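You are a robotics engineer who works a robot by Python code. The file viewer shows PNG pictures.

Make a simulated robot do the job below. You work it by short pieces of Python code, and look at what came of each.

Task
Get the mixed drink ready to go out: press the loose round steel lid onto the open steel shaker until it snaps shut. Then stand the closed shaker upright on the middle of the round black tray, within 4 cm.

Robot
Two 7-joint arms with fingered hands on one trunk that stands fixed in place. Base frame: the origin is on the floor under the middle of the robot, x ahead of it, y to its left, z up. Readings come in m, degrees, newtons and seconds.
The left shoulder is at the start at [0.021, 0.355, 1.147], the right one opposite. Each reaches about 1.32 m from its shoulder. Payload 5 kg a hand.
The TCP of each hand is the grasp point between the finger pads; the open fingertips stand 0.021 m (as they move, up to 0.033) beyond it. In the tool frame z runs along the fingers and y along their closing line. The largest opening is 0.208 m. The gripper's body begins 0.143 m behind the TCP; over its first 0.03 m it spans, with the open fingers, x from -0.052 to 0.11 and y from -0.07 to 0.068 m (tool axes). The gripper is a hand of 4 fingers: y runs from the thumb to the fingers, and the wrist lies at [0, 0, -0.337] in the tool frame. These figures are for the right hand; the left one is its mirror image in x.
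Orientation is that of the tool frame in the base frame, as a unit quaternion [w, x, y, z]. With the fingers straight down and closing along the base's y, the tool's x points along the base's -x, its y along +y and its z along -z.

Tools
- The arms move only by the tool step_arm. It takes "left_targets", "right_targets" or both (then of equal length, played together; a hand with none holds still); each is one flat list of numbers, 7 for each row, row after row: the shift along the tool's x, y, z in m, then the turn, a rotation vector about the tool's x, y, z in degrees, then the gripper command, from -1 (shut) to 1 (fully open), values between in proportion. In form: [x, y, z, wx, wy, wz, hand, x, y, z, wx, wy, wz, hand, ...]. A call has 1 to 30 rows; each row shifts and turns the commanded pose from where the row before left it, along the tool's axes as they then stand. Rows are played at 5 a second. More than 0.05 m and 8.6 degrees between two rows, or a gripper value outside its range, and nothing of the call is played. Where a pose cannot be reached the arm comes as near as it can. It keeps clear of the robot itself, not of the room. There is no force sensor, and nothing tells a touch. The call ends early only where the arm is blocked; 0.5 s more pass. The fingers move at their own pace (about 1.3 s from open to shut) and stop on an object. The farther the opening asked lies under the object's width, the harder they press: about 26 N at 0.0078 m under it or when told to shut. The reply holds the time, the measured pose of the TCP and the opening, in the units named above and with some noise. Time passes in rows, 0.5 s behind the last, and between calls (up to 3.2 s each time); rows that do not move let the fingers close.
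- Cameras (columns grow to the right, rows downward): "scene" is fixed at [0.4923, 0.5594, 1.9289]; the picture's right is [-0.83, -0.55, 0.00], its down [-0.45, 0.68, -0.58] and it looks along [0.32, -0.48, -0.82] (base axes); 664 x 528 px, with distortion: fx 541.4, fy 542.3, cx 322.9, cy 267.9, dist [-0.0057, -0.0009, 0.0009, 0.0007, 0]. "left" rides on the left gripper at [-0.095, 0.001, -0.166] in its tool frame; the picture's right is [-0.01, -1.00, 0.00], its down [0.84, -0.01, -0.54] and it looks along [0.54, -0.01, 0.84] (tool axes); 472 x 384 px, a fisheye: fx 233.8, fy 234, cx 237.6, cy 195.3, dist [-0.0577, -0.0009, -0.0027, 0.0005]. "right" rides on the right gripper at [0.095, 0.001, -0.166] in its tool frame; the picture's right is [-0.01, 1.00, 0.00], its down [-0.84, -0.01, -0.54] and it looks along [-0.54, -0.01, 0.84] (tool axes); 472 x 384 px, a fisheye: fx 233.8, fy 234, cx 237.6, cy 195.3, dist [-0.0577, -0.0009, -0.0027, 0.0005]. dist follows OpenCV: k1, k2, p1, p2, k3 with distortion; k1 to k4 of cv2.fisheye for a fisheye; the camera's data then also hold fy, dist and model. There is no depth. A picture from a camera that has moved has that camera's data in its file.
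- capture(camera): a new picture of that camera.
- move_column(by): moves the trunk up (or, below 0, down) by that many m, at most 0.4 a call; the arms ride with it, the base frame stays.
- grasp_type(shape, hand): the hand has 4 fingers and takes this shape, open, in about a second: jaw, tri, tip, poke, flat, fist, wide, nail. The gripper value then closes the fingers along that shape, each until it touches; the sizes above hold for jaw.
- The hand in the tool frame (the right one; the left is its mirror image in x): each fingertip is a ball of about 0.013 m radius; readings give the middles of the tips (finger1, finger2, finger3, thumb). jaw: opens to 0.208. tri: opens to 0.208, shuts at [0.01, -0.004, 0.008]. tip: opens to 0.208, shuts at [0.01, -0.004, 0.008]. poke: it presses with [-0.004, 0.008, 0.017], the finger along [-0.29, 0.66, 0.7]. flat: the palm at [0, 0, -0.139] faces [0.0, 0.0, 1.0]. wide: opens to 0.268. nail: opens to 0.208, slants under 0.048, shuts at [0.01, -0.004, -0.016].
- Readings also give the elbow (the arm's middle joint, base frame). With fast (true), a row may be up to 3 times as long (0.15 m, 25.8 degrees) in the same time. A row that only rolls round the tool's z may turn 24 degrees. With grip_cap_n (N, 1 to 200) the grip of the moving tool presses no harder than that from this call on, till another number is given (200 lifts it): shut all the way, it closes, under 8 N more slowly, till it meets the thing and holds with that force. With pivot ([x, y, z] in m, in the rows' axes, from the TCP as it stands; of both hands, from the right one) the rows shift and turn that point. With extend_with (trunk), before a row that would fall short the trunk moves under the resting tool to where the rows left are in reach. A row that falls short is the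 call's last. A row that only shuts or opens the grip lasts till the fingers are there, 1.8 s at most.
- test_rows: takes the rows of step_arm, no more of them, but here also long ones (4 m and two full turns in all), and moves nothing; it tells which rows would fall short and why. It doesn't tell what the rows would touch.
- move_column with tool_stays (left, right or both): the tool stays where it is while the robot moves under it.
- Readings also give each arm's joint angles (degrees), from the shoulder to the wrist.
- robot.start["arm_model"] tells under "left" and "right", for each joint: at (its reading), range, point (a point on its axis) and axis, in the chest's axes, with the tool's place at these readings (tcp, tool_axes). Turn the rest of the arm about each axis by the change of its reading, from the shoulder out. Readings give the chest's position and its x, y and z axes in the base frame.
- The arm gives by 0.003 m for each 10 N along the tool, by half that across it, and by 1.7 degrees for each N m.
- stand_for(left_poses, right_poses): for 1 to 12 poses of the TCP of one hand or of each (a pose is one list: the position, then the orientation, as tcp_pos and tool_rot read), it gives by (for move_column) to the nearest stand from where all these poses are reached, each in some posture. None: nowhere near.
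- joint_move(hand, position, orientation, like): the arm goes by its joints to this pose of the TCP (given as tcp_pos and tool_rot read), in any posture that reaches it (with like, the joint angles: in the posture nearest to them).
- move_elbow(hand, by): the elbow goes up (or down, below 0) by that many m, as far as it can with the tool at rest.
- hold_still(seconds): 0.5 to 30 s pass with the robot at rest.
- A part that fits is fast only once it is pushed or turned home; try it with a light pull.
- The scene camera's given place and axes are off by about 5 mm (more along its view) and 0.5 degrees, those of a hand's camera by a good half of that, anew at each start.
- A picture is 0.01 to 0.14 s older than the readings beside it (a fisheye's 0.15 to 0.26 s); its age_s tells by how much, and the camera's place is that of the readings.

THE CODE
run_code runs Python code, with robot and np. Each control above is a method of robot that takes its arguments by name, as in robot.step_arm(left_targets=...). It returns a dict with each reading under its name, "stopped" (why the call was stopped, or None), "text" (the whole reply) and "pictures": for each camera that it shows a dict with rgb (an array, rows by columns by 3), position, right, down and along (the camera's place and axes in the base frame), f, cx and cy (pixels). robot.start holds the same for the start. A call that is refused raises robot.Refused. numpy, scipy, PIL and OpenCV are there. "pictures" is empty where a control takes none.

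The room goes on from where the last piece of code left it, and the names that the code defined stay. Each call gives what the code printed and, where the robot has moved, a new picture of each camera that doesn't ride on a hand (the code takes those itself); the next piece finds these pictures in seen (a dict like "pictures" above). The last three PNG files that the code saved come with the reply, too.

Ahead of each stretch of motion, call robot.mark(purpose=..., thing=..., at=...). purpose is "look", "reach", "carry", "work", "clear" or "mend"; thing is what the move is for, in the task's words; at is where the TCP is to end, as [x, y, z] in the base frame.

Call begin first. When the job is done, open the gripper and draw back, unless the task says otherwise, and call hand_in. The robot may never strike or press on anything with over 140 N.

Request:
begin()

```text
The code runs in /workdir/runs/start0.
time_s: 0.0
left_tcp_pos: [0.5102, 0.2567, 1.2516]
left_tool_rot: [0.0, -0.076, 0.997, 0.0]
left_opening: 0.2081
left_shape: jaw
left_fingertips: [[-0.0296, 0.1168, 0.0082], [0.0294, 0.1177, 0.0083], [0.0296, -0.1171, 0.0085], [-0.0287, -0.1172, 0.0073]]
left_joint angles: [121.3, 39.5, -75.5, 103.3, -55.6, 115.2, -6.4]
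left_elbow: [0.3721, 0.6516, 1.3704]
right_tcp_pos: [0.6483, -0.1866, 1.1969]
right_tool_rot: [0.0, -0.075, 0.997, 0.001]
right_opening: 0.2079
right_shape: jaw
right_fingertips: [[0.0295, 0.1158, 0.0089], [-0.029, 0.1162, 0.0092], [-0.0295, -0.1161, 0.0091], [0.0286, -0.1179, 0.0086]]
right_joint angles: [132.2, 27.9, -105.2, 88.1, -53.6, 97.3, 138.9]
right_elbow: [0.3741, -0.5624, 1.4533]
trunk travel left (down, up): [-0.525, 0.096]
chest position: [-0.0002, -0.0003, 1.1474]
chest axes: [[1.0, 0.0, -0.0028], [0.0, 1.0, 0.0], [0.0028, 0.0, 1.0]]
at 0 s; pictures: scene
```

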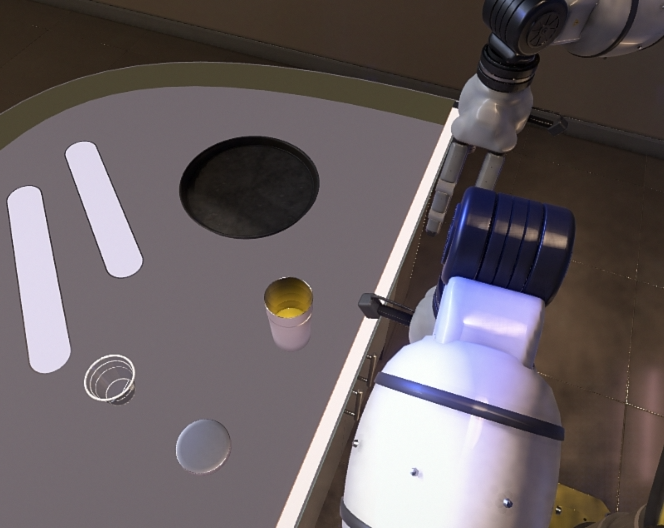

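```python
import cv2
from PIL import Image
print(robot.start.keys())
print(robot.start['text'][:200])
print(robot.start['arm_model'])
P0=robot.start['pictures']['scene']
print({k:v for k,v in P0.items() if k!='rgb'})
L0=robot.capture(camera='left'); R0=robot.capture(camera='right')
print(L0['text'])
L0p=L0['pictures']['left'];R0p=R0['pictures']['right']
print({k:v for k,v in L0p.items() if k!='rgb'})
def sv(p,name,s=2,box=None):
    im=Image.fromarray(p['rgb'])
    if box: im=im.crop(box)
    im.resize((int(im.width*s),int(im.height*s)),Image.BICUBIC).save(name)
sv(P0,'s.png',2);sv(L0p,'l.png');sv(R0p,'r.png')
```

```text
dict_keys(['stopped', 'text', 'time_s', 'left_tcp_pos', 'left_tool_rot', 'left_opening', 'left_shape', 'left_fingertips', 'left_joint angles', 'left_elbow', 'right_tcp_pos', 'right_tool_rot', 'right_opening', 'right_shape', 'right_fingertips', 'right_joint angles', 'right_elbow', 'trunk travel left (down, up)', 'chest position', 'chest axes', 'pictures', 'arm_model'])
time_s: 0.0
left_tcp_pos: [0.5102, 0.2567, 1.2516]
left_tool_rot: [0.0, -0.076, 0.997, 0.0]
left_opening: 0.2081
left_shape: jaw
left_fingertips: [[-0.0296, 0.1168, 0.0082], [0.0294, 0.1177, 0.0083], 
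{'left': {'at': [121.27, 39.5, -75.54, 103.35, -55.64, 115.16, -6.38], 'range': [[-66.0, 170.0], [-23.0, 147.0], [-147.0, 147.0], [2.0, 144.0], [-164.0, 164.0], [-115.0, 115.0], [-172.0, 172.0]], 'point': [[0.02, 0.2686, 0.0], [0.02, 0.3553, 0.0], [0.1209, 0.4526, 0.0612], [0.3709, 0.6517, 0.2239], [0.4333, 0.5368, 0.3072], [0.5081, 0.2572, 0.4435], [0.5083, 0.2572, 0.3885]], 'axis': [[0.0, -1.0, 0.0], [-0.5191, 0.0, 0.8547], [-0.6595, -0.6361, -0.4005], [0.6384, -0.1926, -0.7452], [-0.2339, 0.8738, -0.4263], [0.9657, 0.2598, 0.0027], [-0.0029, 0.0005, 1.0]], 'slides': [False, False, False, False, False, False, False], 'tcp': [0.5091, 0.2571, 0.1064], 'tool_axes': [[-0.9886, -0.1509, -0.0028], [-0.1509, 0.9886, -0.0009], [0.0029, -0.0005, -1.0]]}, 'right': {'at': [132.23, 27.89, -105.23, 88.05, -53.63, 97.3, 138.9], 'range': [[-66.0, 170.0], [-23.0, 147.0], [-147.0, 147.0], [2.0, 144.0], [-164.0, 164.0], [-115.0, 115.0], [-172.0, 172.0]], 'point': [[0.02, -0.2686, 0.0], [0.02, -0.3553, 0.0], [0.1201, -0.4268, 0.0908], [0.3725, -0.562, 0.3068], [0.4764, -0.4545, 0.3481], [0.6468, -0.187, 0.3893], [0.6469, -0.187, 0.3343]], 'axis': [[0.0, -1.0, 0.0], [0.6721, 0.0, -0.7404], [0.6544, -0.4677, 0.5941], [-0.5575, 0.2323, 0.797], [0.5327, 0.8364, 0.1289], [-0.8433, 0.5375, -0.0024], [0.003, 0.0002, -1.0]], 'slides': [False, False, False, False, False, False, False], 'tcp': [0.6478, -0.1869, 0.0522], 'tool_axes': [[-0.9888, -0.1493, -0.003], [-0.1493, 0.9888, -0.0002], [0.003, 0.0002, -1.0]]}}
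{'position': array([0.4923, 0.5594, 1.9289]), 'right': array([-0.8347, -0.5506,  0.    ]), 'down': array([-0.4488,  0.6804, -0.5793]), 'along': array([ 0.319 , -0.4835, -0.8151]), 'f': 541.4, 'cx': 322.9, 'cy': 267.9, 'fy': 542.3, 'dist': array([-0.0057, -0.0009,  0.0009,  0.0007,  0.    ]), 'model': 'radial', 'age_s': 0.072}
taken
{'position': array([0.6048, 0.2738, 1.4164]), 'right': array([ 1.644e-01, -9.864e-01,  4.000e-04]), 'down': array([-0.831 , -0.1383,  0.5388]), 'along': array([-0.5314, -0.089 , -0.8424]), 'f': 233.8, 'cx': 237.6, 'cy': 195.3, 'fy': 234.0, 'dist': array([-0.0577, -0.0009, -0.0027,  0.0005]), 'model': 'fisheye', 'age_s': 0.223}
at 0 s; pictures: s.png, l.png, r.png
```

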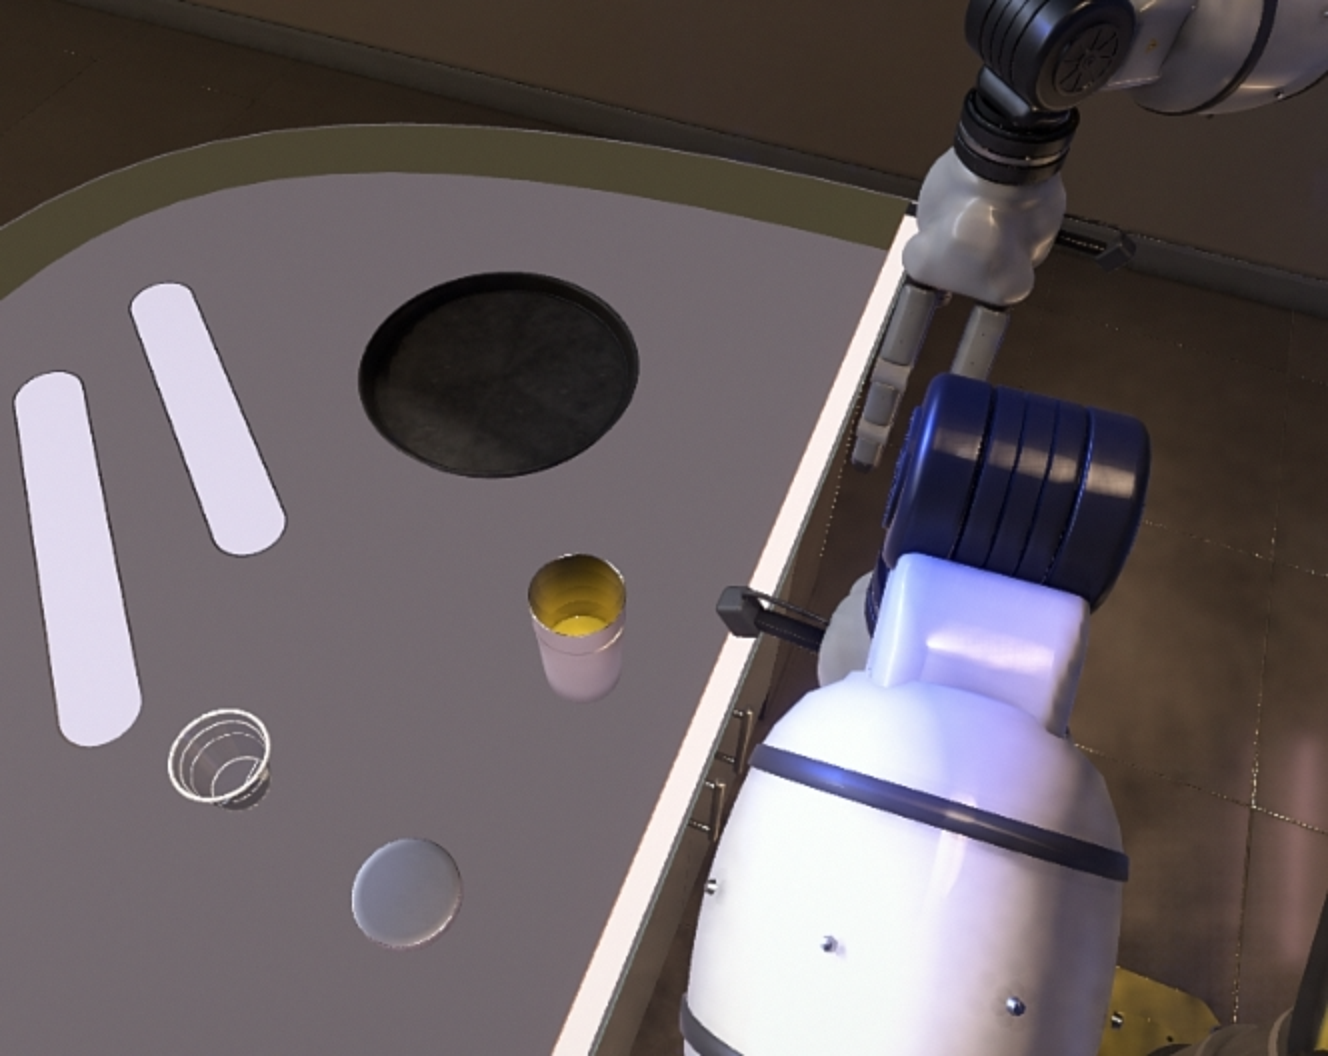

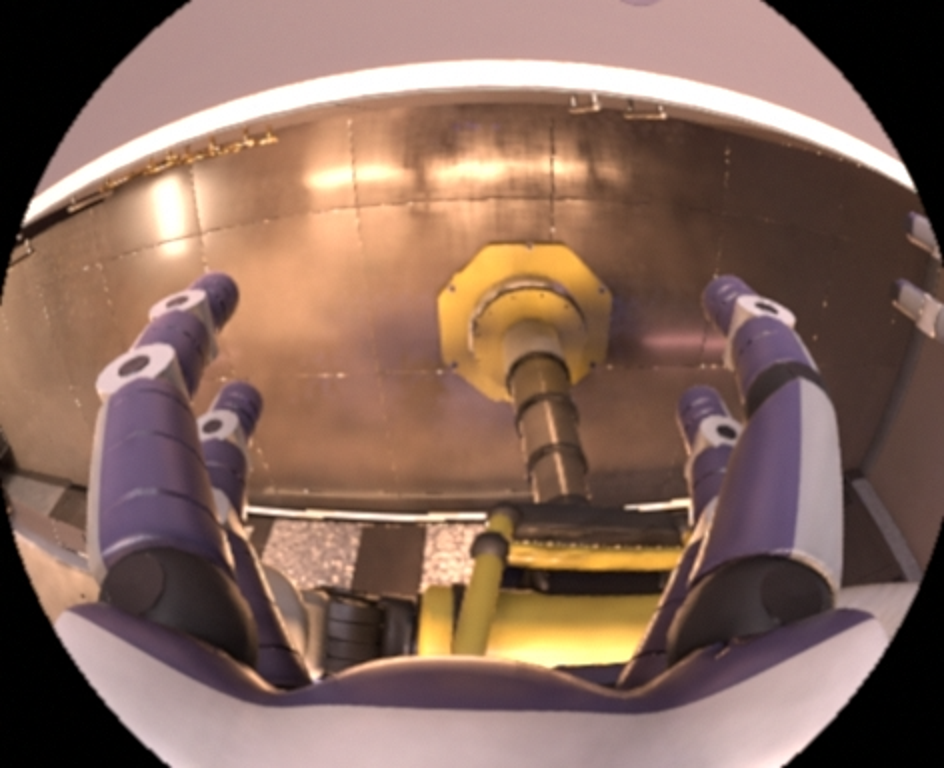

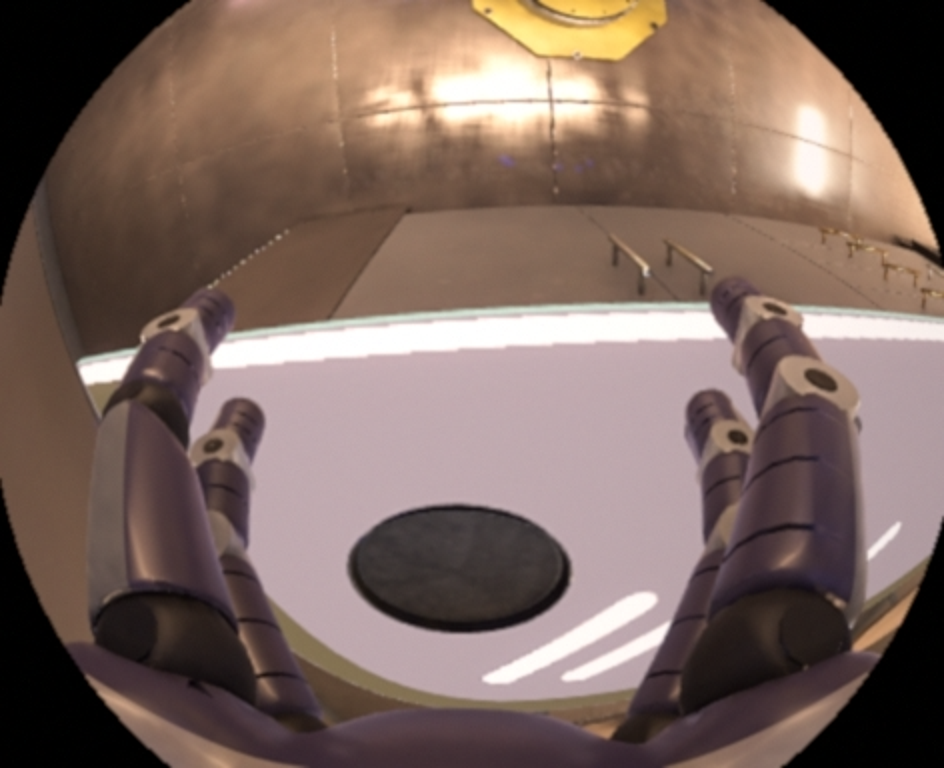

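```python
from scipy.spatial.transform import Rotation as Rot
from scipy.optimize import least_squares
def camR(p): 
    M=np.array([p['right'],p['down'],p['along']],float)
    u,s,vt=np.linalg.svd(M); return u@vt
def camK(p): return np.array([[p['f'],0,p['cx']],[0,p.get('fy',p['f']),p['cy']],[0,0,1.]])
def ray(p,uv):
    uv=np.array(uv,float).reshape(-1,1,2)
    if p['model']=='fisheye': n=cv2.fisheye.undistortPoints(uv,camK(p),np.array(p['dist'],float))
    else: n=cv2.undistortPoints(uv,camK(p),np.array(p['dist'],float))
    n=n.reshape(-1,2); d=np.c_[n,np.ones(len(n))]@camR(p)
    return d/np.linalg.norm(d,axis=1,keepdims=True)
def proj(p,X):
    X=np.array(X,float).reshape(-1,3); c=(X-p['position'])@camR(p).T
    if p['model']=='fisheye':
        r=np.hypot(c[:,0],c[:,1]);th=np.arctan2(r,c[:,2]);k=p['dist']
        td=th*(1+k[0]*th**2+k[1]*th**4+k[2]*th**6+k[3]*th**8)
        s=td/np.maximum(r,1e-9)
        return np.c_[p['f']*c[:,0]*s+p['cx'],p['fy']*c[:,1]*s+p['cy']]
    return cv2.projectPoints(c,np.zeros(3),np.zeros(3),camK(p),np.array(p['dist'],float))[0].reshape(-1,2)
def onz(p,uv,z):
    d=ray(p,uv); t=(z-p['position'][2])/d[:,2]; return p['position']+d*t[:,None]
def tri(obs):
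    A=np.zeros((3,3));b=np.zeros(3)
    for p,uv in obs:
        d=ray(p,uv)[0];M=np.eye(3)-np.outer(d,d);A+=M;b+=M@p['position']
    X=np.linalg.solve(A,b)
    return X,[np.round(proj(p,X)[0]-uv,1) for p,uv in obs]
def darkcont(p,seed,thr):
    g=cv2.cvtColor(p['rgb'],cv2.COLOR_RGB2GRAY).astype(np.float32)
    g4=cv2.resize(g,None,fx=4,fy=4,interpolation=cv2.INTER_CUBIC)
    m=(g4<thr).astype(np.uint8)
    cs,_=cv2.findContours(m,cv2.RETR_EXTERNAL,cv2.CHAIN_APPROX_NONE)
    cs2,_=cv2.findContours(m,cv2.RETR_LIST,cv2.CHAIN_APPROX_NONE)
    c=[c for c in cs2 if cv2.pointPolygonTest(c,(seed[0]*4.,seed[1]*4.),False)>0]
    c=min(c,key=cv2.contourArea)
    return (c.reshape(-1,2)+.5)/4-.5
def fitc(xy):
    A=np.c_[2*xy,np.ones(len(xy))];s=np.linalg.lstsq(A,(xy**2).sum(1),rcond=None)[0]
    r=np.sqrt(s[2]+s[0]**2+s[1]**2);return s[:2],r,np.std(np.hypot(*(xy-s[:2]).T))
cs=darkcont(P0,(250,188),72);cr=darkcont(R0p,(230,284),115)
for z in np.arange(.7,1.0,.025):
    print(round(z,3),fitc(onz(P0,cs,z)[:,:2]),fitc(onz(R0p,cr,z)[:,:2]))
sv(P0,'a.png',8,(240,260,340,370));sv(P0,'b.png',8,(155,400,255,500));sv(P0,'c.png',6,(165,120,335,260))
```

```text
0.7 (array([ 1.34593074, -0.31519056]), np.float64(0.21982515870259384), np.float64(0.0019513883152378615)) (array([ 1.54276315, -0.10834646]), np.float64(0.28742218791736046), np.float64(0.004531541932406006))
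0.725 (array([ 1.32856499, -0.29739842]), np.float64(0.21535316833107315), np.float64(0.001911690448950159)) (array([ 1.50550387, -0.11181976]), np.float64(0.27658914902404913), np.float64(0.004360746593479196))
0.75 (array([ 1.31119924, -0.27960628]), np.float64(0.21088117795955177), np.float64(0.0018719925826624726)) (array([ 1.46824459, -0.11529306]), np.float64(0.26575611013073325), np.float64(0.004189951254552397))
0.775 (array([ 1.29383349, -0.26181413]), np.float64(0.20640918758801438), np.float64(0.0018322947163747884)) (array([ 1.43098532, -0.11876636]), np.float64(0.2549230712374281), np.float64(0.00401915591562558))
0.8 (array([ 1.27646775, -0.24402199]), np.float64(0.20193719721650558), np.float64(0.0017925968500870856)) (array([ 1.39372604, -0.12223965]), np.float64(0.2440900323441142), np.float64(0.0038483605766987824))
0.825 (array([ 1.259102  , -0.22622985]), np.float64(0.19746520684498325), np.float64(0.0017528989837993908)) (array([ 1.35646676, -0.12571295]), np.float64(0.23325699345079748), np.float64(0.0036775652377719794))
0.85 (array([ 1.24173625, -0.20843771]), np.float64(0.19299321647345868), np.float64(0.0017132011175116986)) (array([ 1.31920748, -0.12918625]), np.float64(0.22242395455749064), np.float64(0.0035067698988451718))
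0.875 (array([ 1.2243705 , -0.19064556]), np.float64(0.18852122610193195), np.float64(0.0016735032512240062)) (array([ 1.28194821, -0.13265955]), np.float64(0.21159091566417354), np.float64(0.0033359745599183654))
0.9 (array([ 1.20700475, -0.17285342]), np.float64(0.18404923573040494), np.float64(0.0016338053849363158)) (array([ 1.24468893, -0.13613285]), np.float64(0.20075787677086895), np.float64(0.0031651792209915555))
0.925 (array([ 1.189639  , -0.15506128]), np.float64(0.17957724535888256), np.float64(0.0015941075186486269)) (array([ 1.20742965, -0.13960614]), np.float64(0.1899248378775497), np.float64(0.0029943838820647595))
0.95 (array([ 1.17227325, -0.13726914]), np.float64(0.17510525498735985), np.float64(0.0015544096523609275)) (array([ 1.17017037, -0.14307944]), np.float64(0.1790917989842432), np.float64(0.002823588543137945))
0.975 (array([ 1.15490751, -0.11947699]), np.float64(0.17063326461584324), np.float64(0.0015147117860732306)) (array([ 1.1329111 , -0.14655274]), np.float64(0.16825876009092605), np.float64(0.002652793204211147))
1.0 (array([ 1.13754176, -0.10168485]), np.float64(0.16616127424431473), np.float64(0.0014750139197855418)) (array([ 1.09565182, -0.15002604]), np.float64(0.15742572119761877), np.float64(0.0024819978652843304))
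at 0 s; pictures: a.png, b.png, c.png
```

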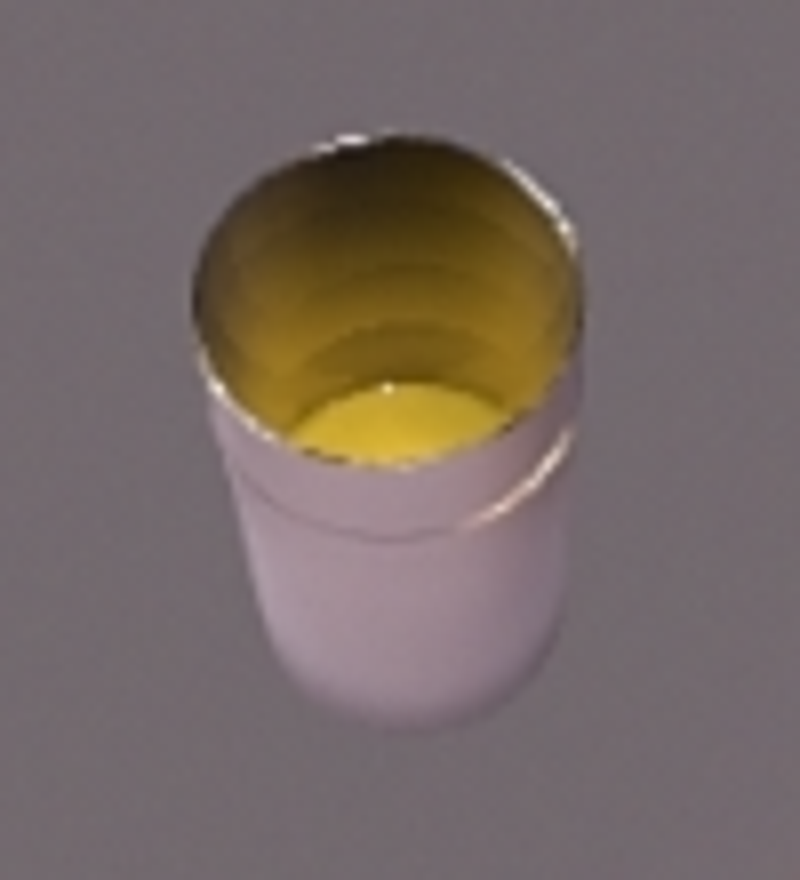

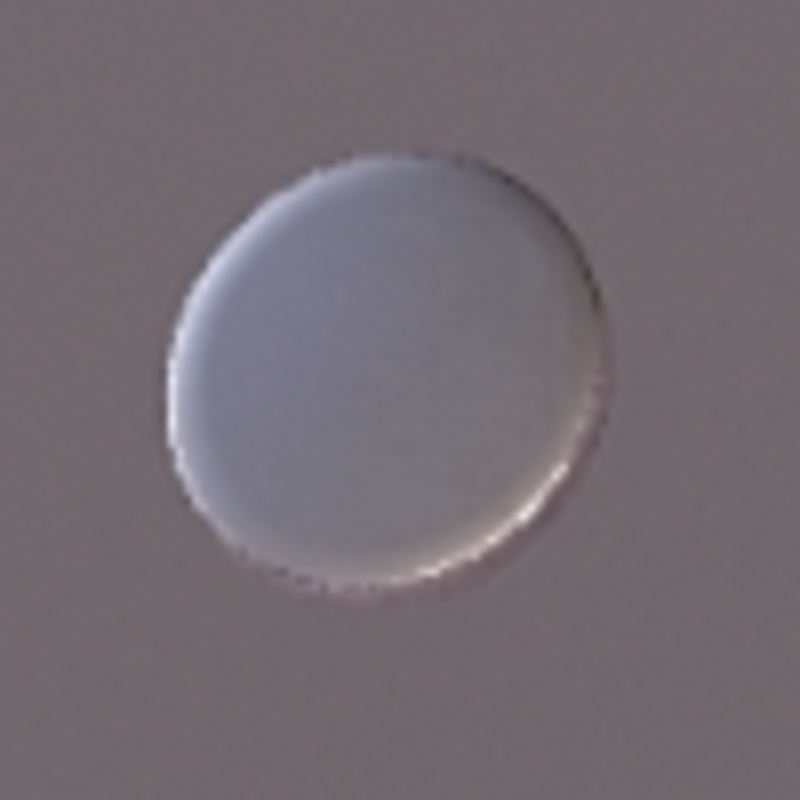

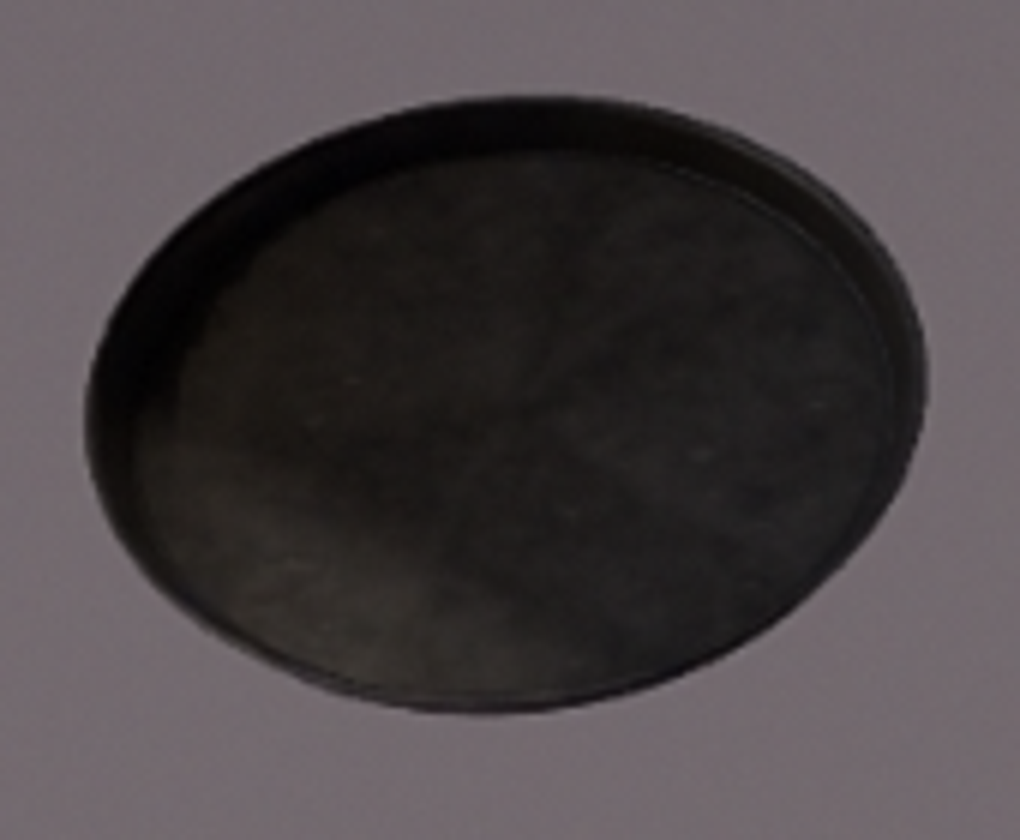

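```python
def zp(pts,box,s): return (np.array(pts,float)+.5)/s-.5+np.array(box[:2])
rim=zp([(193,300),(215,232),(270,172),(345,138),(400,134),(470,148),(540,195),(577,250),(584,300),(560,372),(510,422),(440,458),(380,465),(310,455),(250,424),(208,372)],(240,260),8)
bot=zp([(275,660),(310,702),(360,727),(410,733),(470,722),(525,685),(558,635)],(240,260),8)
lidt=zp([(168,400),(180,320),(225,243),(300,180),(390,152),(470,160),(545,205),(597,290),(604,370),(570,462),(510,530),(430,574),(350,586),(270,565),(205,508)],(155,400),8)
lidb=zp([(612,390),(590,470),(530,540),(450,588),(360,602),(290,588)],(155,400),8)
for z in [.90,.92,.93,.94,.95]:
    print(z,'lid',fitc(onz(P0,lidt,z)[:,:2]),fitc(onz(P0,lidb,z)[:,:2]),'bot',fitc(onz(P0,bot,z)[:,:2]))
for z in [1.04,1.06,1.08,1.1,1.12]:
    print(z,fitc(onz(P0,rim,z)[:,:2]))
print('glass',onz(P0,[(120,392)],.925),onz(P0,[(110,378)],1.0))
for z in [.9,.92,.94]:
    print(z)
    print(onz(P0,[(452.5,108),(376,290),(340,378),(277,526)],z))
    print(onz(L0p,[(50,77),(150,38),(250,29.5),(350,41),(440,78)],z))
    print(onz(R0p,[(130,182),(200,175),(300,170),(430,169)],z))
sv(L0p,'a.png',6,(240,0,400,80));sv(R0p,'b.png',5,(300,100,472,280))
```

```text
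0.9 lid (array([0.85888472, 0.41667823]), np.float64(0.051156978969950084), np.float64(0.00028024033215700634)) (array([0.85400424, 0.41802594]), np.float64(0.0511705453884994), np.float64(0.0003732793515148985)) bot (array([0.85626205, 0.13155616]), np.float64(0.04084931540240371), np.float64(0.00012319503186155283))
0.92 lid (array([0.85175896, 0.41945249]), np.float64(0.05016257759042702), np.float64(0.0002747929547217648)) (array([0.84697335, 0.420774  ]), np.float64(0.050175880301740174), np.float64(0.0003660234597564124)) bot (array([0.84918727, 0.13987269]), np.float64(0.04005527680966575), np.float64(0.00012080033788042088))
0.93 lid (array([0.84819608, 0.42083962]), np.float64(0.049665376900653625), np.float64(0.000272069266004123)) (array([0.8434579 , 0.42214803]), np.float64(0.04967854775836473), np.float64(0.0003623955138770981)) bot (array([0.84564988, 0.14403095]), np.float64(0.03965825751330756), np.float64(0.0001196029908898069))
0.94 lid (array([0.8446332 , 0.42222675]), np.float64(0.04916817621089016), np.float64(0.00026934557728649063)) (array([0.83994245, 0.42352206]), np.float64(0.049181215214973165), np.float64(0.0003587675679979465)) bot (array([0.84211249, 0.14818922]), np.float64(0.03926123821695778), np.float64(0.00011840564389917843))
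0.95 lid (array([0.84107032, 0.42361388]), np.float64(0.048670975521127806), np.float64(0.00026662188856887373)) (array([0.83642701, 0.42489609]), np.float64(0.048683882671615164), np.float64(0.0003551396221186)) bot (array([0.8385751 , 0.15234748]), np.float64(0.03886421892060901), np.float64(0.0001172082969085917))
1.04 (array([0.85925416, 0.12618912]), np.float64(0.04736325491167128), np.float64(0.000343644611951827))
1.06 (array([0.85099779, 0.13593624]), np.float64(0.0462975949969125), np.float64(0.0003359127048317579))
1.08 (array([0.84274143, 0.14568336]), np.float64(0.045231935082142447), np.float64(0.0003281807977116643))
1.1 (array([0.83448506, 0.15543049]), np.float64(0.04416627516737711), np.float64(0.0003204488905915997))
1.12 (array([0.8262287 , 0.16517761]), np.float64(0.04310061525261298), np.float64(0.0003127169834715252))
glass [[1.05326318 0.4311555  0.925     ]] [[1.04663309 0.43149065 1.        ]]
0.9
[[ 0.89421999 -0.74475587  0.9       ]
 [ 0.76079265 -0.06602967  0.9       ]
 [ 0.71466796  0.15914306  0.9       ]
 [ 0.6585814   0.45296806  0.9       ]]
[[ 0.58651336  0.81397792  0.9       ]
 [ 0.65671533  0.47993794  0.9       ]
 [ 0.69311854  0.26173846  0.9       ]
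 [ 0.73906382  0.03249483  0.9       ]
 [ 0.79983897 -0.3208466   0.9       ]]
[[ 0.84432422 -0.42944197  0.9       ]
 [ 0.80489049 -0.2516965   0.9       ]
 [ 0.76089468 -0.02917434  0.9       ]
 [ 0.67469737  0.40763132  0.9       ]]
0.92
[[ 0.88640738 -0.71940538  0.92      ]
 [ 0.75557363 -0.05387242  0.92      ]
 [ 0.71034552  0.16692335  0.92      ]
 [ 0.65534919  0.45503691  0.92      ]]
[[ 0.5872216   0.79305701  0.92      ]
 [ 0.65470467  0.47195429  0.92      ]
 [ 0.689698    0.2622056   0.92      ]
 [ 0.73386382  0.0418405   0.92      ]
 [ 0.79228517 -0.29781614  0.92      ]]
[[ 0.83179997 -0.41955887  0.92      ]
 [ 0.79406854 -0.24948642  0.92      ]
 [ 0.75197196 -0.03657022  0.92      ]
 [ 0.66949567  0.38137916  0.92      ]]
0.94
[[ 0.87859476 -0.6940549   0.94      ]
 [ 0.75035461 -0.04171517  0.94      ]
 [ 0.70602308  0.17470363  0.94      ]
 [ 0.65211697  0.45710576  0.94      ]]
[[ 0.58792983  0.7721361   0.94      ]
 [ 0.652694    0.46397063  0.94      ]
 [ 0.68627745  0.26267274  0.94      ]
 [ 0.72866383  0.05118617  0.94      ]
 [ 0.78473138 -0.27478567  0.94      ]]
[[ 0.81927572 -0.40967578  0.94      ]
 [ 0.78324659 -0.24727634  0.94      ]
 [ 0.74304925 -0.04396611  0.94      ]
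 [ 0.66429397  0.355127    0.94      ]]
at 0 s; pictures: a.png, b.png
```

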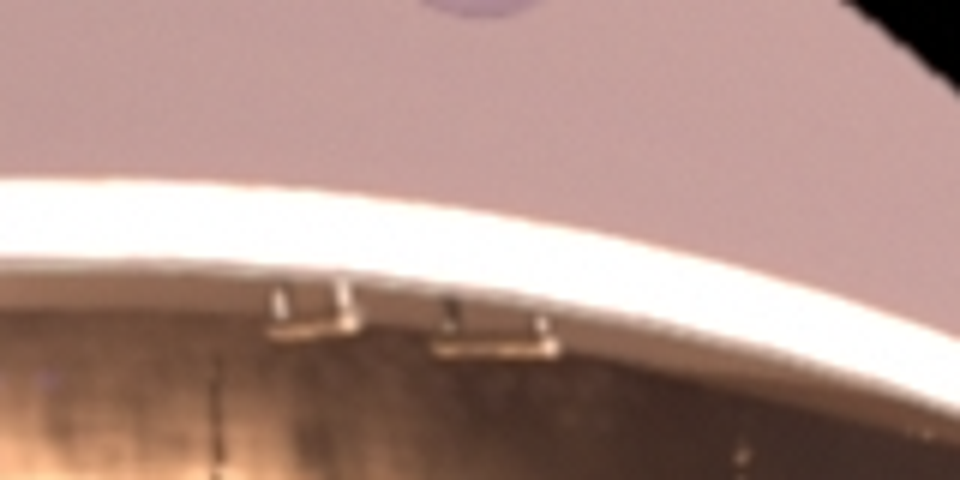

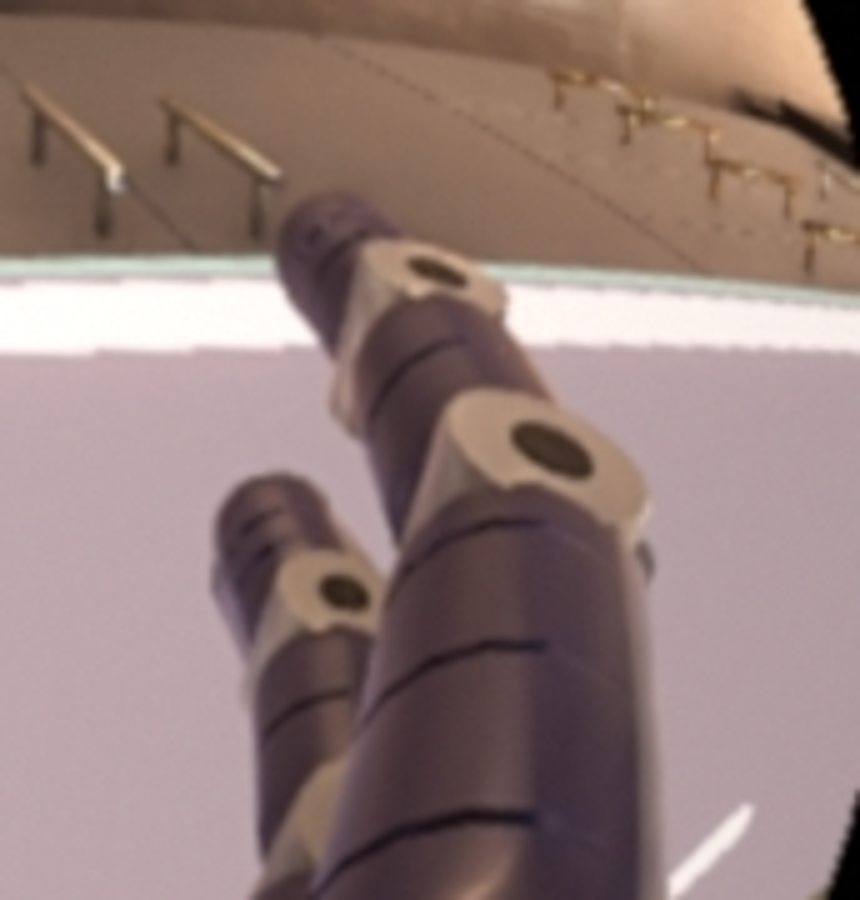

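```python
def q2R(q): return Rot.from_quat([q[1],q[2],q[3],q[0]])
def R2q(R): q=R.as_quat(); return [q[3],q[0],q[1],q[2]]
B=Rot.from_matrix(np.array([[0,0,1],[0,-1,0],[1,0,0]],float).T)
def ori(head,pitch,roll): return Rot.from_euler('ZY',[head,pitch],degrees=True)*B*Rot.from_euler('z',roll,degrees=True)
def gv(w): return float(np.clip(2*w/0.208-1,-1,1))
S=robot.start
cmd={h:(np.array(S[h+'_tcp_pos']),q2R(S[h+'_tool_rot'])) for h in('left','right')}
def mkrows(h,poses):
    p,R=cmd[h];rows=[]
    for p2,R2,g in poses:
        rows.append(list(R.inv().apply(np.array(p2)-p))+list((R.inv()*R2).as_rotvec(degrees=True))+[g]);p,R=np.array(p2),R2
    rows=np.array(rows)
    return rows
def show(r):
    print('t',r.get('time_s'),'stopped',r['stopped'])
    for h in('left','right'):
        e=(cmd[h][1].inv()*q2R(r[h+'_tool_rot'])).as_rotvec(degrees=True)
        print(h,r[h+'_tcp_pos'],'err',np.round(np.array(r[h+'_tcp_pos'])-cmd[h][0],4),np.round(e,2),'open',r[h+'_opening'],'\n  tips',r[h+'_fingertips'],'\n  q',r[h+'_joint angles'],'elbow',r[h+'_elbow'])
def play(left=None,right=None,test=False,**kw):
    a={}
    for h,ps in(('left',left),('right',right)):
        if ps is not None:
            rw=mkrows(h,ps);a[h+'_targets']=[float(x) for x in rw.ravel()]
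            if test: print(h,len(rw),np.linalg.norm(rw[:,:3],axis=1).max(),np.linalg.norm(rw[:,3:6],axis=1).max())
    if test:
        r=robot.test_rows(**a);print(r['text']);return r
    r=robot.step_arm(**a,**kw)
    for h,ps in(('left',left),('right',right)):
        if ps is not None: cmd[h]=(np.array(ps[-1][0],float),ps[-1][1])
    show(r);return r
def sm(s): s=np.clip(s,0,1);return s*s*(3-2*s)
def bez(P,s):
    P=[np.array(p,float) for p in P]
    while len(P)>1:P=[a*(1-s)+b*s for a,b in zip(P[:-1],P[1:])]
    return P[0]
lid=np.array([.847,.421]);shk=np.array([.847,.142])
HR,PR,HL=28,15,18
gr=np.array([*shk,.987]);zr=ori(HR,PR,0).apply([0,0,1])
pre=gr-0.15*zr
N=27
Rp=[];Lp=[]
for i in range(1,N+1):
    s=i/N; u=min(1,i/25)
    Rp.append((bez([cmd['right'][0],[.68,-.10,1.19],[.67,.03,1.12],pre],sm(s)),ori(8.6+(HR-8.6)*u,90+(PR-90)*u,180*(1-u)),gv(.208-(.208-.15)*sm(s))))
    Lp.append((bez([cmd['left'][0],[.68,.38,1.25],[*lid,1.17],[*lid,1.02]],sm(s)),ori(8.7+(HL-8.7)*sm(s),90,180),gv(.208-(.208-.12)*sm(s))))
print(pre)
play(Lp,Rp,test=True)
print(robot.stand_for(left_poses=[[*lid,.95]+R2q(ori(HL,90,180)),[*shk,1.12]+R2q(ori(HL,90,180))],right_poses=[list(gr)+R2q(ori(HR,PR,0)),[1.172,-.14,1.0]+R2q(ori(10,PR,0))])['text'])
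```

```text
[0.71907072 0.07397879 1.02582286]
left 27 0.027618518825777323 0.5164304221917344
right 27 0.01927760417950175 8.5188855498874
right hand would fall short: row 26 (row 26: joint 5 at its end (1 is at the shoulder); short by 0.005 m and 1.0 degrees; another posture of the arm reaches the last pose; with extend_with the robot looks for a place from which the rows are in reach)
left fingertips at the last pose, as now bent (base frame): [[0.838, 0.541, 1.013], [0.783, 0.524, 1.013], [0.855, 0.301, 1.013], [0.91, 0.319, 1.013]]
right fingertips at the last pose, as now bent (base frame): [[0.788, -0.022, 1.052], [0.775, -0.029, 0.996], [0.666, 0.176, 0.996], [0.678, 0.184, 1.052]]
by: 0.0
at 0 s; pictures: scene
```

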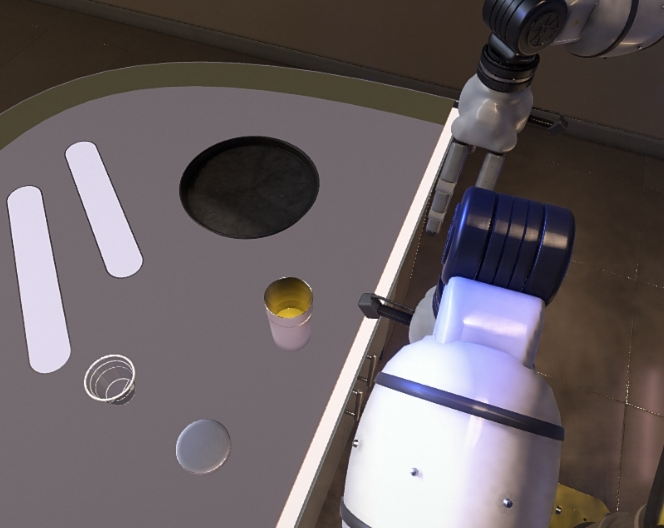

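```python
AM=S['arm_model'];chest=np.array(S['chest position']);CA=np.array(S['chest axes']).T
def fk(h,q):
    m=AM[h];R=np.eye(3);t=np.zeros(3);pts=[]
    for i in range(7):
        p=np.array(m['point'][i]);a=np.array(m['axis'][i]);a=a/np.linalg.norm(a)
        pts.append(chest+CA@(R@p+t))
        Ri=Rot.from_rotvec(a*np.radians(q[i]-m['at'][i])).as_matrix()
        t=R@(p-Ri@p)+t;R=R@Ri
    return chest+CA@(R@np.array(m['tcp'])+t),Rot.from_matrix(CA@R@np.array(m['tool_axes']).T),np.array(pts)
def ik(h,p,R,q0,ez=None,w=1e-4):
    rg=np.array(AM[h]['range'])
    def f(q):
        pp,RR,pts=fk(h,q)
        r=[*(pp-p),*(0.3*(R.inv()*RR).as_rotvec()),*(w*np.radians(q-q0))]
        if ez is not None:r.append(.1*(pts[3][2]-ez))
        return r
    s=least_squares(f,np.clip(q0,rg[:,0]+.1,rg[:,1]-.1),bounds=(rg[:,0],rg[:,1]))
    return s.x,np.linalg.norm(s.fun[:6]),fk(h,s.x)[2][3]
np.set_printoptions(precision=4,suppress=True,linewidth=160)
q=np.array(AM['right']['at'])
print(fk('right',q)[:1])
for i,(p,R,g) in enumerate(Rp):
    q,e,el=ik('right',p,R,q,w=3e-3)
    if i%3==2: print(i,q.round(0),round(e,4),el.round(2))
for name,p,R in [('pre',pre,ori(HR,PR,0)),('gr',gr,ori(HR,PR,0)),('tray',np.array([1.172,-.14,1.0]),ori(15,PR,0))]:
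    for ez in (1.3,1.2,1.1,1.0,.9,.8):
        for q0 in ([90,30,-90,90,-120,40,0],[60,30,-60,90,30,-40,-150]):
            q,e,el=ik('right',p,R,np.array(q0,float),ez)
            print(name,ez,q.round(0),round(e,4),el.round(2))
```

```text
(array([ 0.6477, -0.1872,  1.1978]),)
2 [ 132.   31. -101.   96.  -61.   92.  120.] 0.0 [ 0.37 -0.59  1.44]
5 [130.  33. -98. 102. -69.  87. 102.] 0.0 [ 0.37 -0.6   1.43]
8 [129.  33. -96. 109. -78.  81.  86.] 0.0 [ 0.37 -0.6   1.43]
11 [127.  31. -97. 115. -89.  74.  72.] 0.0 [ 0.39 -0.59  1.42]
14 [ 126.   28. -100.  120. -103.   68.   61.] 0.0 [ 0.4  -0.57  1.41]
17 [ 124.   25. -105.  125. -121.   64.   52.] 0.0 [ 0.42 -0.54  1.41]
20 [ 123.   21. -113.  127. -141.   63.   44.] 0.0 [ 0.44 -0.51  1.4 ]
23 [ 122.   17. -121.  128. -160.   65.   36.] 0.0 [ 0.45 -0.48  1.39]
26 [ 118.   17. -120.  128. -164.   67.   28.] 0.0069 [ 0.47 -0.48  1.36]
pre 1.3 [ 111.   21. -114.  128. -164.   69.   20.] 0.0073 [ 0.48 -0.5   1.31]
pre 1.3 [ 110.   21. -114.  128.   13.  -69. -160.] 0.0 [ 0.48 -0.51  1.3 ]
pre 1.2 [ 101.   24. -103.  128. -164.   72.    8.] 0.0091 [ 0.49 -0.53  1.23]
pre 1.2 [  99.   25. -103.  128.   13.  -72. -172.] 0.0002 [ 0.49 -0.54  1.21]
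pre 1.1 [  91.   26.  -93.  128. -164.   74.   -2.] 0.012 [ 0.49 -0.54  1.15]
pre 1.1 [  98.   25. -102.  128.   12.  -72. -172.] 0.0024 [ 0.49 -0.54  1.2 ]
pre 1.0 [  83.   26.  -85.  128. -164.   75.  -11.] 0.0154 [ 0.49 -0.55  1.09]
pre 1.0 [  97.   25. -102.  128.   11.  -73. -172.] 0.0046 [ 0.49 -0.54  1.2 ]
pre 0.9 [  75.   25.  -77.  127. -164.   76.  -19.] 0.019 [ 0.48 -0.54  1.03]
pre 0.9 [  97.   25. -102.  128.   11.  -73. -172.] 0.0068 [ 0.49 -0.54  1.19]
pre 0.8 [  68.   24.  -70.  127. -164.   77.  -26.] 0.0227 [ 0.47 -0.53  0.98]
pre 0.8 [  96.   25. -102.  128.   10.  -73. -172.] 0.009 [ 0.5  -0.54  1.19]
gr 1.3 [ 111.   10. -120.  106. -164.   56.   24.] 0.012 [ 0.5  -0.42  1.31]
gr 1.3 [ 110.   11. -120.  107.   12.  -56. -154.] 0.0 [ 0.5  -0.42  1.3 ]
gr 1.2 [ 102.   15. -109.  106. -164.   58.   11.] 0.0133 [ 0.51 -0.45  1.24]
gr 1.2 [  97.   16. -106.  107.   11.  -59. -170.] 0.0 [ 0.52 -0.46  1.2 ]
gr 1.1 [  93.   17.  -99.  106. -164.   60.   -0.] 0.0158 [ 0.52 -0.47  1.17]
gr 1.1 [  96.   17. -105.  107.   10.  -59. -172.] 0.002 [ 0.52 -0.47  1.19]
gr 1.0 [  85.   18.  -90.  106. -164.   61.  -10.] 0.0189 [ 0.51 -0.48  1.1 ]
gr 1.0 [  95.   17. -104.  107.   10.  -59. -172.] 0.0043 [ 0.52 -0.47  1.18]
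gr 0.9 [  78.   18.  -82.  106. -164.   62.  -19.] 0.0223 [ 0.51 -0.48  1.05]
gr 0.9 [  94.   17. -104.  107.    9.  -60. -172.] 0.0065 [ 0.52 -0.47  1.17]
gr 0.8 [  72.   17.  -74.  106. -164.   63.  -27.] 0.0258 [ 0.49 -0.47  1.  ]
gr 0.8 [  94.   17. -103.  107.    8.  -60. -172.] 0.0088 [ 0.52 -0.47  1.17]
tray 1.3 [ 105.   18. -125.   69. -164.   26.   18.] 0.0033 [ 0.5  -0.49  1.25]
tray 1.3 [ 111.   13. -140.   69.    7.  -24. -139.] 0.0 [ 0.5  -0.45  1.3 ]
tray 1.2 [  98.   22. -112.   69. -162.   28.    4.] 0.0 [ 0.5  -0.51  1.2 ]
tray 1.2 [ 100.   21. -116.   69.   17.  -27. -172.] 0.0003 [ 0.5  -0.51  1.21]
tray 1.1 [  84.   24.  -87.   69. -159.   33.  -22.] 0.0 [ 0.5  -0.53  1.1 ]
tray 1.1 [  99.   21. -115.   69.   16.  -27. -172.] 0.0026 [ 0.5  -0.51  1.21]
tray 1.0 [  71.   20.  -61.   69. -159.   38.  -46.] 0.0 [ 0.49 -0.5   1.  ]
tray 1.0 [  98.   22. -114.   69.   15.  -28. -172.] 0.005 [ 0.5  -0.51  1.2 ]
tray 0.9 [  58.    9.  -33.   69. -164.   43.  -71.] 0.0003 [ 0.47 -0.42  0.91]
tray 0.9 [  98.   22. -113.   69.   14.  -28. -172.] 0.0073 [ 0.5  -0.51  1.2 ]
tray 0.8 [  57.    7.  -28.   69. -164.   44.  -76.] 0.0032 [ 0.46 -0.4   0.9 ]
tray 0.8 [  97.   22. -112.   69.   13.  -28. -172.] 0.0096 [ 0.5  -0.52  1.19]
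at 0 s; pictures: none, as the robot has not moved
```

```python
for pr in (15,20,25,30):
  for hr in (20,30,40,50,60):
    R=ori(hr,pr,0);z=R.apply([0,0,1]);out=[]
    for p in (gr-0.15*z,gr,gr+[0,0,.06]):
        q,e,el=ik('right',p,R,np.array([110,20,-110,110,-140,50,20.]),1.3)
        out.append((q[[1,3,4,5]].round(0),round(e,3)))
    print(pr,hr,out)
  for hr in (10,20,30):
    R=ori(hr,pr,0);z=R.apply([0,0,1]);out=[];g=np.array([1.172,-.14,1.0])
    for p in (g+[0,0,.05],g,g-0.12*z+[0,0,.03]):
        q,e,el=ik('right',p,R,np.array([110,20,-110,70,-140,50,20.]),1.3)
        out.append((q[[1,3,4,5]].round(0),round(e,3)))
    print(' tray',pr,hr,out)
```

```text
15 20 [(array([  14.,  126., -161.,   82.]), np.float64(0.0)), (array([   7.,  106., -162.,   66.]), np.float64(0.0)), (array([  10.,  106., -158.,   66.]), np.float64(0.0))]
15 30 [(array([  24.,  128., -164.,   66.]), np.float64(0.011)), (array([  13.,  106., -164.,   54.]), np.float64(0.015)), (array([  15.,  108., -163.,   53.]), np.float64(0.0))]
15 40 [(array([  36.,  126., -164.,   49.]), np.float64(0.01)), (array([  23.,  106., -164.,   42.]), np.float64(0.013)), (array([  22.,  106., -164.,   40.]), np.float64(0.004))]
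15 50 [(array([  41.,  121., -164.,   29.]), np.float64(0.005)), (array([  26.,  103., -164.,   26.]), np.float64(0.006)), (array([  25.,  103., -164.,   24.]), np.float64(0.002))]
15 60 [(array([  43.,  114., -164.,    8.]), np.float64(0.002)), (array([  27.,   97., -164.,    9.]), np.float64(0.003)), (array([  26.,   98., -164.,    8.]), np.float64(0.002))]
 tray 15 10 [(array([  15.,   70., -156.,   30.]), np.float64(0.0)), (array([  11.,   69., -164.,   29.]), np.float64(0.0)), (array([  28.,   93., -160.,   44.]), np.float64(0.0))]
 tray 15 20 [(array([  20.,   68., -164.,   18.]), np.float64(0.001)), (array([  22.,   68., -164.,   19.]), np.float64(0.004)), (array([  34.,   91., -164.,   29.]), np.float64(0.001))]
 tray 15 30 [(array([  23.,   64., -164.,    3.]), np.float64(0.001)), (array([  24.,   63., -164.,    5.]), np.float64(0.003)), (array([  37.,   86., -164.,   12.]), np.float64(0.001))]
20 20 [(array([  15.,  124., -153.,   79.]), np.float64(0.0)), (array([   8.,  105., -155.,   63.]), np.float64(0.0)), (array([  11.,  105., -151.,   65.]), np.float64(0.0))]
20 30 [(array([  24.,  127., -157.,   63.]), np.float64(0.0)), (array([  13.,  106., -161.,   51.]), np.float64(0.0)), (array([  16.,  106., -154.,   52.]), np.float64(0.0))]
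20 40 [(array([  32.,  125., -161.,   45.]), np.float64(0.0)), (array([  19.,  105., -164.,   38.]), np.float64(0.002)), (array([  20.,  105., -156.,   37.]), np.float64(0.0))]
20 50 [(array([  37.,  120., -163.,   26.]), np.float64(0.0)), (array([  23.,  102., -164.,   23.]), np.float64(0.002)), (array([  23.,  102., -156.,   22.]), np.float64(0.0))]
20 60 [(array([  39.,  113., -158.,    6.]), np.float64(0.0)), (array([  24.,   97., -164.,    7.]), np.float64(0.001)), (array([  24.,   97., -146.,    6.]), np.float64(0.0))]
 tray 20 10 [(array([  15.,   68., -141.,   29.]), np.float64(0.0)), (array([  12.,   68., -149.,   26.]), np.float64(0.0)), (array([  28.,   90., -148.,   43.]), np.float64(0.0))]
 tray 20 20 [(array([  18.,   66., -141.,   15.]), np.float64(0.0)), (array([  15.,   66., -164.,   13.]), np.float64(0.0)), (array([  33.,   89., -147.,   27.]), np.float64(0.0))]
 tray 20 30 [(array([18., 62., -5.,  1.]), np.float64(0.0)), (array([  20.,   62., -164.,    1.]), np.float64(0.001)), (array([  35.,   83., -132.,   11.]), np.float64(0.0))]
25 20 [(array([  16.,  122., -145.,   77.]), np.float64(0.0)), (array([   9.,  103., -148.,   61.]), np.float64(0.0)), (array([  11.,  103., -143.,   64.]), np.float64(0.0))]
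25 30 [(array([  25.,  124., -147.,   62.]), np.float64(0.0)), (array([  14.,  104., -151.,   49.]), np.float64(0.0)), (array([  16.,  104., -144.,   51.]), np.float64(0.0))]
25 40 [(array([  32.,  123., -146.,   45.]), np.float64(0.0)), (array([  18.,  104., -153.,   35.]), np.float64(0.0)), (array([  20.,  103., -142.,   37.]), np.float64(0.0))]
25 50 [(array([  37.,  118., -139.,   27.]), np.float64(0.0)), (array([  20.,  101., -152.,   21.]), np.float64(0.0)), (array([  22.,  100., -134.,   23.]), np.float64(0.0))]
25 60 [(array([  39.,  111., -105.,   12.]), np.float64(0.0)), (array([  21.,   96., -137.,    6.]), np.float64(0.0)), (array([  23.,   95., -101.,   12.]), np.float64(0.0))]
 tray 25 10 [(array([  15.,   65., -125.,   29.]), np.float64(0.0)), (array([  12.,   65., -132.,   25.]), np.float64(0.0)), (array([  28.,   87., -136.,   44.]), np.float64(0.0))]
 tray 25 20 [(array([  18.,   63., -112.,   17.]), np.float64(0.0)), (array([  15.,   64., -126.,   12.]), np.float64(0.0)), (array([  32.,   86., -128.,   29.]), np.float64(0.0))]
 tray 25 30 [(array([ 18.,  59., -46.,   9.]), np.float64(0.0)), (array([15., 59., 11.,  5.]), np.float64(0.0)), (array([  34.,   80., -100.,   17.]), np.float64(0.0))]
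30 20 [(array([  17.,  119., -136.,   76.]), np.float64(0.0)), (array([   9.,  101., -140.,   60.]), np.float64(0.0)), (array([  11.,  100., -136.,   63.]), np.float64(0.0))]
30 30 [(array([  25.,  121., -136.,   62.]), np.float64(0.0)), (array([  14.,  102., -141.,   48.]), np.float64(0.0)), (array([  16.,  102., -134.,   52.]), np.float64(0.0))]
30 40 [(array([  31.,  120., -133.,   47.]), np.float64(0.0)), (array([  17.,  101., -139.,   36.]), np.float64(0.0)), (array([  19.,  101., -130.,   39.]), np.float64(0.0))]
30 50 [(array([  36.,  115., -121.,   32.]), np.float64(0.0)), (array([  20.,   99., -130.,   23.]), np.float64(0.0)), (array([  22.,   98., -118.,   27.]), np.float64(0.0))]
30 60 [(array([ 37., 108., -90.,  21.]), np.float64(0.0)), (array([ 21.,  94., -96.,  12.]), np.float64(0.0)), (array([ 23.,  93., -88.,  19.]), np.float64(0.0))]
 tray 30 10 [(array([  14.,   61., -110.,   31.]), np.float64(0.0)), (array([  12.,   61., -113.,   26.]), np.float64(0.0)), (array([  27.,   83., -125.,   46.]), np.float64(0.0))]
 tray 30 20 [(array([ 16.,  59., -92.,  22.]), np.float64(0.0)), (array([ 14.,  60., -94.,  15.]), np.float64(0.0)), (array([  31.,   81., -113.,   34.]), np.float64(0.0))]
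 tray 30 30 [(array([ 16.,  55., -47.,  18.]), np.float64(0.0)), (array([ 14.,  55., -25.,  12.]), np.float64(0.0)), (array([ 33.,  76., -87.,  25.]), np.float64(0.0))]
at 0 s; pictures: none, as the robot has not moved
```

```python
HR,PR,HL=25,25,25
gr=np.array([*shk,.992]);zr=ori(HR,PR,0).apply([0,0,1])
pre=gr-0.14*zr
N=27
Rp=[];Lp=[]
for i in range(1,N+1):
    s=i/N; u=min(1,i/25)
    Rp.append((bez([cmd['right'][0],[.68,-.10,1.19],[.68,.04,1.12],pre],sm(s)),ori(8.6+(HR-8.6)*u,90+(PR-90)*u,180*(1-u)),gv(.208-(.208-.14)*sm(s))))
    Lp.append((bez([cmd['left'][0],[.68,.38,1.25],[*lid,1.17],[*lid,1.02]],sm(s)),ori(8.7+(HL-8.7)*sm(s),90,180),gv(.208-(.208-.12)*sm(s))))
print(pre)
t=play(Lp,Rp,test=True)
if 'fall short' not in t['text']:
    robot.mark(purpose='reach',thing='round steel lid (left hand) and steel shaker (right hand)',at=[*lid,1.02])
    r=play(Lp,Rp)
    L1=robot.capture(camera='left')['pictures']['left'];R1=robot.capture(camera='right')['pictures']['right']
    sv(L1,'l.png',2.5);sv(R1,'r.png',2.5)
```

```text
[0.732  0.0884 1.0512]
left 27 0.027618518825777327 0.9051414926586412
right 27 0.019782198797053244 8.273251709271955
every row is in reach
left fingertips at the last pose, as now bent (base frame): [[0.824, 0.54, 1.013], [0.771, 0.515, 1.013], [0.87, 0.303, 1.013], [0.923, 0.328, 1.013]]
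right fingertips at the last pose, as now bent (base frame): [[0.8, -0.009, 1.074], [0.777, -0.019, 1.022], [0.679, 0.191, 1.021], [0.7, 0.202, 1.074]]
t 5.9 stopped None
left [0.8476, 0.4207, 1.0199] err [ 0.0006 -0.0003 -0.0001] [0.06 0.25 0.18] open 0.1208 
  tips [[-0.0288, 0.0722, 0.0091], [0.0293, 0.0731, 0.0091], [0.0284, -0.0729, 0.0086], [-0.0286, -0.0737, 0.0086]] 
  q [114.2, 35.5, -108.6, 67.7, -70.4, 93.9, -35.5] elbow [0.4217, 0.6233, 1.3159]
right [0.7336, 0.0875, 1.0507] err [ 0.0016 -0.0009 -0.0005] [ 0.04 -0.09 -0.31] open 0.1409 
  tips [[0.0296, 0.0828, 0.008], [-0.0286, 0.083, 0.0085], [-0.0293, -0.0833, 0.0079], [0.0294, -0.0836, 0.0095]] 
  q [123.7, 15.7, -116.4, 122.4, -144.4, 60.2, 20.1] elbow [0.4447, -0.4612, 1.4091]
at 6 s; pictures: scene, l.png, r.png
```

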